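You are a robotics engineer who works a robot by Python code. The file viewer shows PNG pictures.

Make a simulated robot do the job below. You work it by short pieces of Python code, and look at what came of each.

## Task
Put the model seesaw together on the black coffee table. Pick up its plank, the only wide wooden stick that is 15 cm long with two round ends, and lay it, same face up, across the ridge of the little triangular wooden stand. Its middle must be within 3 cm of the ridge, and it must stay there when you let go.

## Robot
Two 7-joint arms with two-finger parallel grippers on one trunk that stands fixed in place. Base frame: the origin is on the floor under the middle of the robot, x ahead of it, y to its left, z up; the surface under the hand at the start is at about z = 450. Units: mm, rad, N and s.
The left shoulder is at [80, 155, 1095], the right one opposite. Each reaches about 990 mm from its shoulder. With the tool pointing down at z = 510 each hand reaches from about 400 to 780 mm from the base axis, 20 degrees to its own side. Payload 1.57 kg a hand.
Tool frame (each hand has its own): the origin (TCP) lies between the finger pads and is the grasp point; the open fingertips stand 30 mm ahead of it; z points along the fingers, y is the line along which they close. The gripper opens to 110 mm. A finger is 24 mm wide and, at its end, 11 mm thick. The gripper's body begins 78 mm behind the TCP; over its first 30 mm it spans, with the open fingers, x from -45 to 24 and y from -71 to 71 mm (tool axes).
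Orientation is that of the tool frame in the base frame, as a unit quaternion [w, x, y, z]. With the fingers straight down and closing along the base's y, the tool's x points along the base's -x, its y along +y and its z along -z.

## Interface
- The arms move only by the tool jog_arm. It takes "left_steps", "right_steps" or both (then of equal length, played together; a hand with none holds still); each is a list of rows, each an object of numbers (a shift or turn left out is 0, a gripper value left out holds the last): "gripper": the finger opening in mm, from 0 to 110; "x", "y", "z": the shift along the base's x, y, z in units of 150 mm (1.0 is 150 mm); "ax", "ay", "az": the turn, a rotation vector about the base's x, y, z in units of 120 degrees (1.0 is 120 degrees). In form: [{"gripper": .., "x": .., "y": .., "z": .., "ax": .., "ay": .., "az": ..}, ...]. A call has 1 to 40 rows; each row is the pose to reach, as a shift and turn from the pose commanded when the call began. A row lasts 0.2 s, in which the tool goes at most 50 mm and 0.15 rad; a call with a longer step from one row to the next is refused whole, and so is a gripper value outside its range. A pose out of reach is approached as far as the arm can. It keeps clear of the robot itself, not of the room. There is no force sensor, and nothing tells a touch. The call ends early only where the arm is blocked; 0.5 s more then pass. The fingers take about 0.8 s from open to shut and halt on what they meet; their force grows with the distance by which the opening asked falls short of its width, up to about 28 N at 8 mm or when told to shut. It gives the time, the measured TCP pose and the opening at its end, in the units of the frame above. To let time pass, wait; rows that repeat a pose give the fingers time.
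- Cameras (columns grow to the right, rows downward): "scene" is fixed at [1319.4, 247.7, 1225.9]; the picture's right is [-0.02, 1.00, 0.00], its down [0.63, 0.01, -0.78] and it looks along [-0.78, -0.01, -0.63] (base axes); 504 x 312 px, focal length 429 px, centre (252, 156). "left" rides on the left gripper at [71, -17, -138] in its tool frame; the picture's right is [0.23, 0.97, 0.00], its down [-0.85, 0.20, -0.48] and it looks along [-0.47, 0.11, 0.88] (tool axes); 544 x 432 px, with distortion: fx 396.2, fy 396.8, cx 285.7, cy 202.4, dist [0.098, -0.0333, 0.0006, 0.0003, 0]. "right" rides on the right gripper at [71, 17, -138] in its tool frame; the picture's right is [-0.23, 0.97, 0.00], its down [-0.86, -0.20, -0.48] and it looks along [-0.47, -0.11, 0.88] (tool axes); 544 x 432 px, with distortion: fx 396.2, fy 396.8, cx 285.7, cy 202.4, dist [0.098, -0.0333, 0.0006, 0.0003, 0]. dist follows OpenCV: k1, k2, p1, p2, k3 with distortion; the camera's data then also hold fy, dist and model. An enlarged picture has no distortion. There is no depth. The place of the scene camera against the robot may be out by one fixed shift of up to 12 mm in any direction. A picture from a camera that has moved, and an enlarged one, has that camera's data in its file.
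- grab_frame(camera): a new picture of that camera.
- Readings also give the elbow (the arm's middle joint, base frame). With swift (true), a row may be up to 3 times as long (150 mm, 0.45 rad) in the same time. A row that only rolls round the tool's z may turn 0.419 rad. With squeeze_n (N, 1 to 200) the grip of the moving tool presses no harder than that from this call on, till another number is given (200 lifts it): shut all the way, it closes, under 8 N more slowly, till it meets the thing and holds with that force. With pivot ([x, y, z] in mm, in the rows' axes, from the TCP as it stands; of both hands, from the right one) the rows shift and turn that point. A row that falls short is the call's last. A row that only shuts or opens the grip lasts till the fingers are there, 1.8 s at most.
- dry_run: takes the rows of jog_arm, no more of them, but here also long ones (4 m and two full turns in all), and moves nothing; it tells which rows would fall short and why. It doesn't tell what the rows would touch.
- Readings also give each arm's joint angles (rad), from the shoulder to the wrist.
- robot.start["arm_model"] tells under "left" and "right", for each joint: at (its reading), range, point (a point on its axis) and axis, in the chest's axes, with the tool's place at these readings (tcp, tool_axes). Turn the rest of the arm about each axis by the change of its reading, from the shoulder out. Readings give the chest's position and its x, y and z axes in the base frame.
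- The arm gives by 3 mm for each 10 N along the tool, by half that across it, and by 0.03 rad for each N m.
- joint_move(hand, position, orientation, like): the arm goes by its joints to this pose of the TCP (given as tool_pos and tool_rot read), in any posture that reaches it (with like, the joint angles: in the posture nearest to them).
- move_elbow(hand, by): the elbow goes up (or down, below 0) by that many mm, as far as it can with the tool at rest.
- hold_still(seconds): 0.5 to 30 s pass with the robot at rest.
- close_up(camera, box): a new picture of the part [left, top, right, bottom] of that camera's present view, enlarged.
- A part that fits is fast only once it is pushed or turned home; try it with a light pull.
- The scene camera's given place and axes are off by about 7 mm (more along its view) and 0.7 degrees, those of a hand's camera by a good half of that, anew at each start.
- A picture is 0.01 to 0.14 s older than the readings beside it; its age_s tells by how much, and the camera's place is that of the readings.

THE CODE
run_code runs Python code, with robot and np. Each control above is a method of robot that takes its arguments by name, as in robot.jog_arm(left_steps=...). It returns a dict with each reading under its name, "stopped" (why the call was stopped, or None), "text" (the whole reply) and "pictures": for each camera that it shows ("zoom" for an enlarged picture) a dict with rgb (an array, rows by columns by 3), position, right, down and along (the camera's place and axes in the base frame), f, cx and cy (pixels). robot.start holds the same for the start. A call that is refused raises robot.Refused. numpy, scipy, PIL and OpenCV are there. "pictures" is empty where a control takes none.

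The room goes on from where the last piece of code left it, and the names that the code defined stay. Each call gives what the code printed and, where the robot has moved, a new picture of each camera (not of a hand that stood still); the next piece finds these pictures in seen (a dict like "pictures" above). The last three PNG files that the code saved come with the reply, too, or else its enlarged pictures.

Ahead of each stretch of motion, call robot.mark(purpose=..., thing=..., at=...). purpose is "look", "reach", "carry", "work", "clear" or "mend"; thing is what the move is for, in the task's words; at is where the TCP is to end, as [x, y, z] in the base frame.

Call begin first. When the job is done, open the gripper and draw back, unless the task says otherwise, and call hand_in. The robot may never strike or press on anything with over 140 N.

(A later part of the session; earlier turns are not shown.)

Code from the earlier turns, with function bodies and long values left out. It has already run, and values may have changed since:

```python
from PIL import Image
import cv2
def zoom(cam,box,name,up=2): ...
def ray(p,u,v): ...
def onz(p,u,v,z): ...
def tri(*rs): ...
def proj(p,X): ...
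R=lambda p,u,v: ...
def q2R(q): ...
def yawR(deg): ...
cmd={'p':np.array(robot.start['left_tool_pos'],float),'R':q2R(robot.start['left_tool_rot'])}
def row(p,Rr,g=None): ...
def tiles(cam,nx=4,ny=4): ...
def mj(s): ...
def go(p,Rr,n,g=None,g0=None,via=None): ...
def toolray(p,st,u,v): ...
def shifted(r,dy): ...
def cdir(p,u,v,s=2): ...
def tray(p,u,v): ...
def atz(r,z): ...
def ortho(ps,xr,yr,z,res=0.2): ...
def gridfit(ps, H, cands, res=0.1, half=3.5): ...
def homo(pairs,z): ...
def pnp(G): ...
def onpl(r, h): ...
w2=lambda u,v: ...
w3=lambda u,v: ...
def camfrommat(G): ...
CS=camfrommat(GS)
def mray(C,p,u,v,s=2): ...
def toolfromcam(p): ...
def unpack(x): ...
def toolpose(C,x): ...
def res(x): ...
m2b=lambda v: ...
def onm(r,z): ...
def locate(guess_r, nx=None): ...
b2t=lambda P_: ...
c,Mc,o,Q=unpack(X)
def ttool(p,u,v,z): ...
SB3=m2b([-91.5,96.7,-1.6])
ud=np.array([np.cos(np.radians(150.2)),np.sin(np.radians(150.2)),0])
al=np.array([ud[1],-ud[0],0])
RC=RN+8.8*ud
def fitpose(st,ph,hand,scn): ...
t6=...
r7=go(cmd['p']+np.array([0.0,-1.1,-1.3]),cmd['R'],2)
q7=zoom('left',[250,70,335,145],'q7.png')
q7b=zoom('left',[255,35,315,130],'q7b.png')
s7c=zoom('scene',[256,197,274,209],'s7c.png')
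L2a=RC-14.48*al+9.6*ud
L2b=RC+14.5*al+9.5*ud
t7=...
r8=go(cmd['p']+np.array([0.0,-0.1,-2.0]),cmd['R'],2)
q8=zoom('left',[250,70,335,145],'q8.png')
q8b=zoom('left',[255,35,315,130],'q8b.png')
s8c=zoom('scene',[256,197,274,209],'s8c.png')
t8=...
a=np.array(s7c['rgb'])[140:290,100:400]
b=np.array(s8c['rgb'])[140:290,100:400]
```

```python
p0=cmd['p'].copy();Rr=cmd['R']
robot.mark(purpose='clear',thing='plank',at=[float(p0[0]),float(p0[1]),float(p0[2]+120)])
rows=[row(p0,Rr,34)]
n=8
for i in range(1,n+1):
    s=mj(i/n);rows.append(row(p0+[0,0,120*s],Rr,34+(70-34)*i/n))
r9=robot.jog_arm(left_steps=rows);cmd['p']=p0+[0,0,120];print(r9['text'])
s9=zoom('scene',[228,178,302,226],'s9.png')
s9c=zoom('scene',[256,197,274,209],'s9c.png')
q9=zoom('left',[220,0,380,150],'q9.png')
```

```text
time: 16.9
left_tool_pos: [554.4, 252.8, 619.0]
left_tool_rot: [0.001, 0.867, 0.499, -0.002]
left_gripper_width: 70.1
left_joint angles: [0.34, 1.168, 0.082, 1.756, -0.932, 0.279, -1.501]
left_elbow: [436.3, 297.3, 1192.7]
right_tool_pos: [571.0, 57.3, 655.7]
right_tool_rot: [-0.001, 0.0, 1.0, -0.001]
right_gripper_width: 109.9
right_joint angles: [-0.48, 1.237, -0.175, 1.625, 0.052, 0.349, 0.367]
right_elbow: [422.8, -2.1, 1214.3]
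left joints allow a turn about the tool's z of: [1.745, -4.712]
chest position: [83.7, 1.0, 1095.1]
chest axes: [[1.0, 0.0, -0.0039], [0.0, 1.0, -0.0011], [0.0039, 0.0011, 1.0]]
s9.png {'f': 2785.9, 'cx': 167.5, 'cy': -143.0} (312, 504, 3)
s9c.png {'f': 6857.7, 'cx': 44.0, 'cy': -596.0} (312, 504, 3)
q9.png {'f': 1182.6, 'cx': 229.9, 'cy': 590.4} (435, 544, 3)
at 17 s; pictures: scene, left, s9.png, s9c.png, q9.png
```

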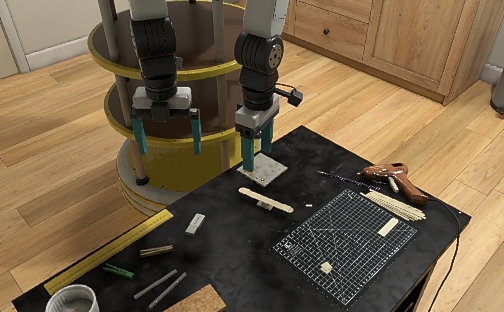

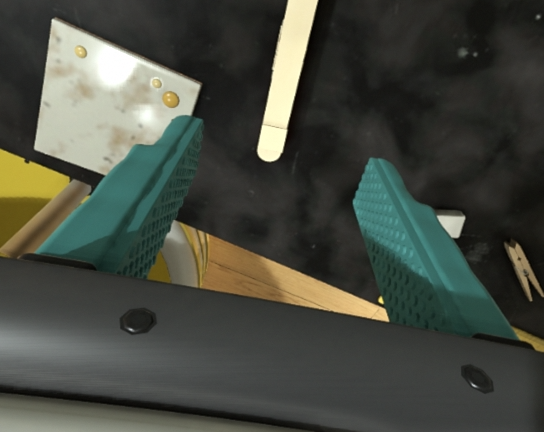

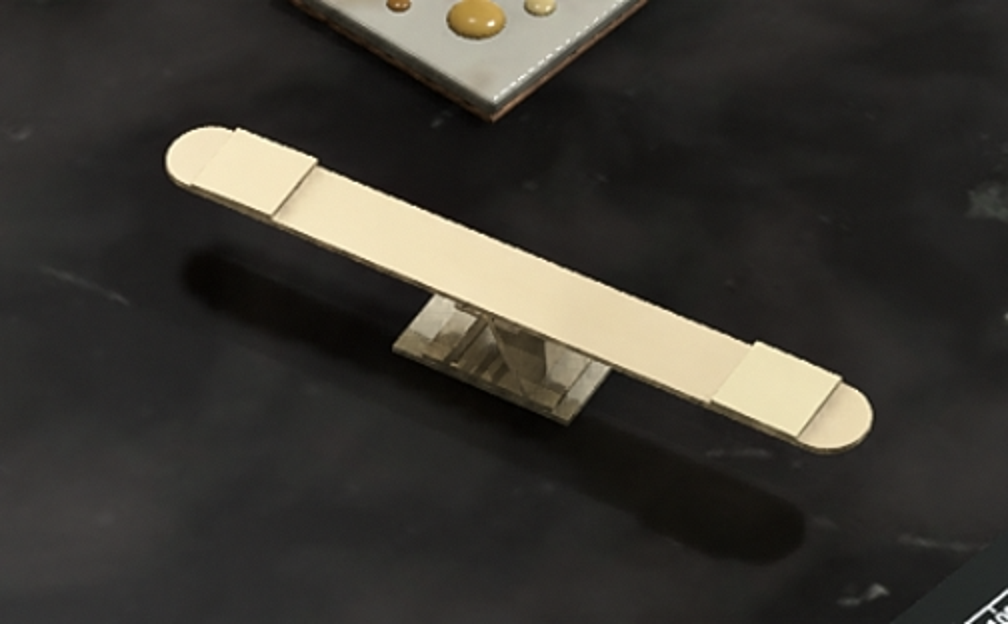

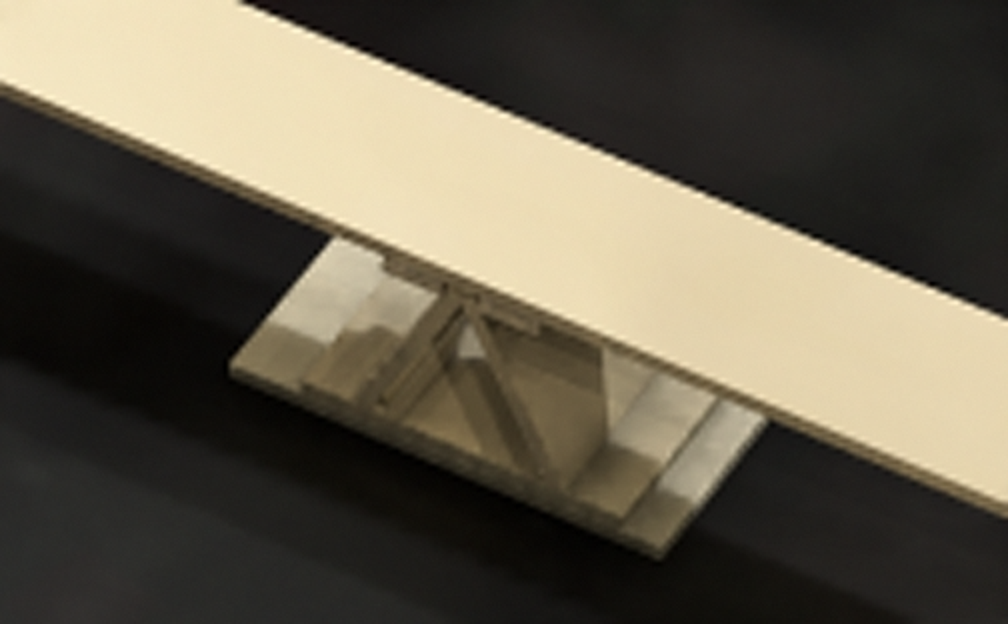

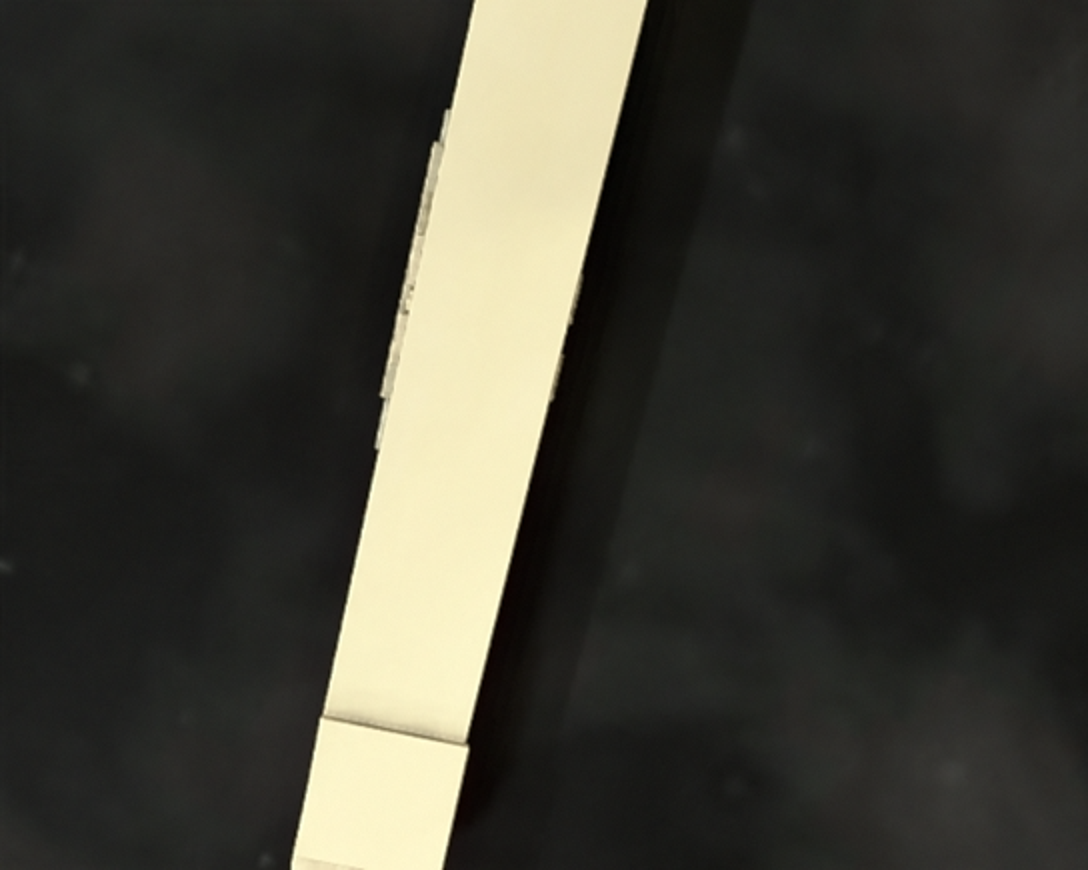

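```python
robot.hold_still(seconds=2)
s10=zoom('scene',[228,178,302,226],'s10.png')
f=lambda p:p['rgb'].mean(2).astype(np.float32)
print('shift px',cv2.phaseCorrelate(f(s9),f(s10)),'changed px',int(((f(s9)>150)!=(f(s10)>150)).sum()))
cs=[m2b(onm(mray(CS,s9,u,v),472.6-o[2])) for u,v in((317,160),(271,213),(757,343),(709,400))]
mid=np.mean(cs,0);print(mid,(mid-RC)@al,(mid-RC)@ud)
```

```text
s10.png {'f': 2785.9, 'cx': 167.5, 'cy': -143.0} (312, 504, 3)
shift px ((0.006124634072676827, -0.008581134435871718), 0.9902931746095419) changed px 25
[566.34 273.13 472.6 ] -0.39642182268011156 -0.4729501725070445
at 19 s; pictures: scene, s10.png
```

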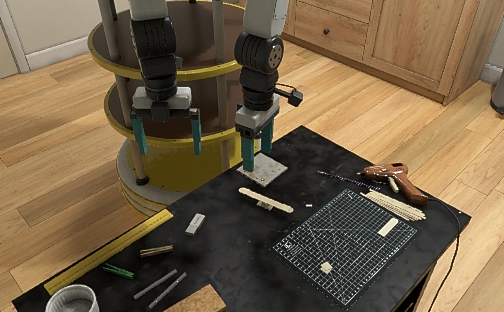

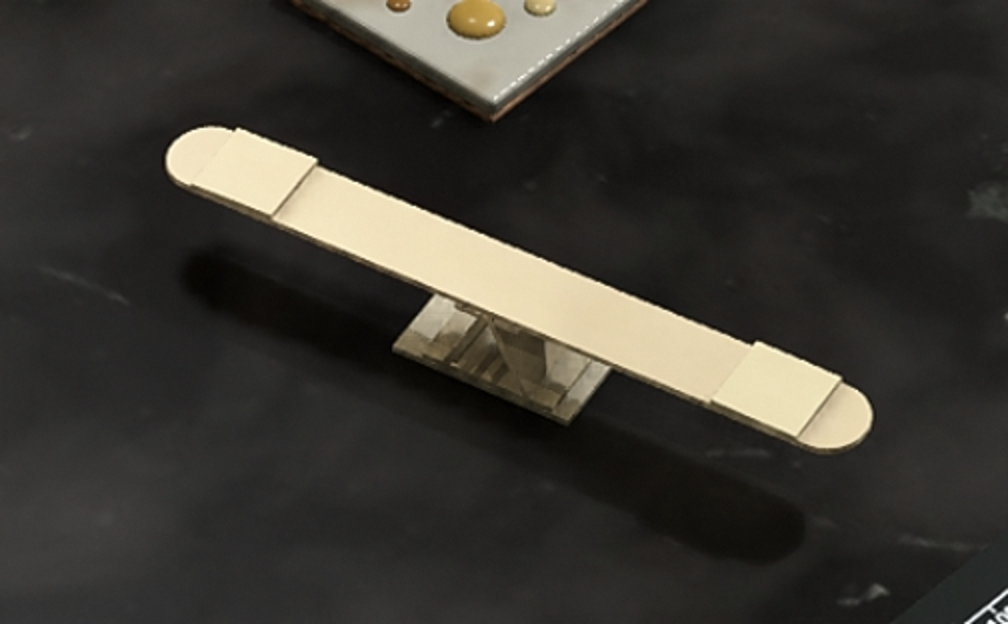

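Request:
hand_in()

```text
Handed in.
```

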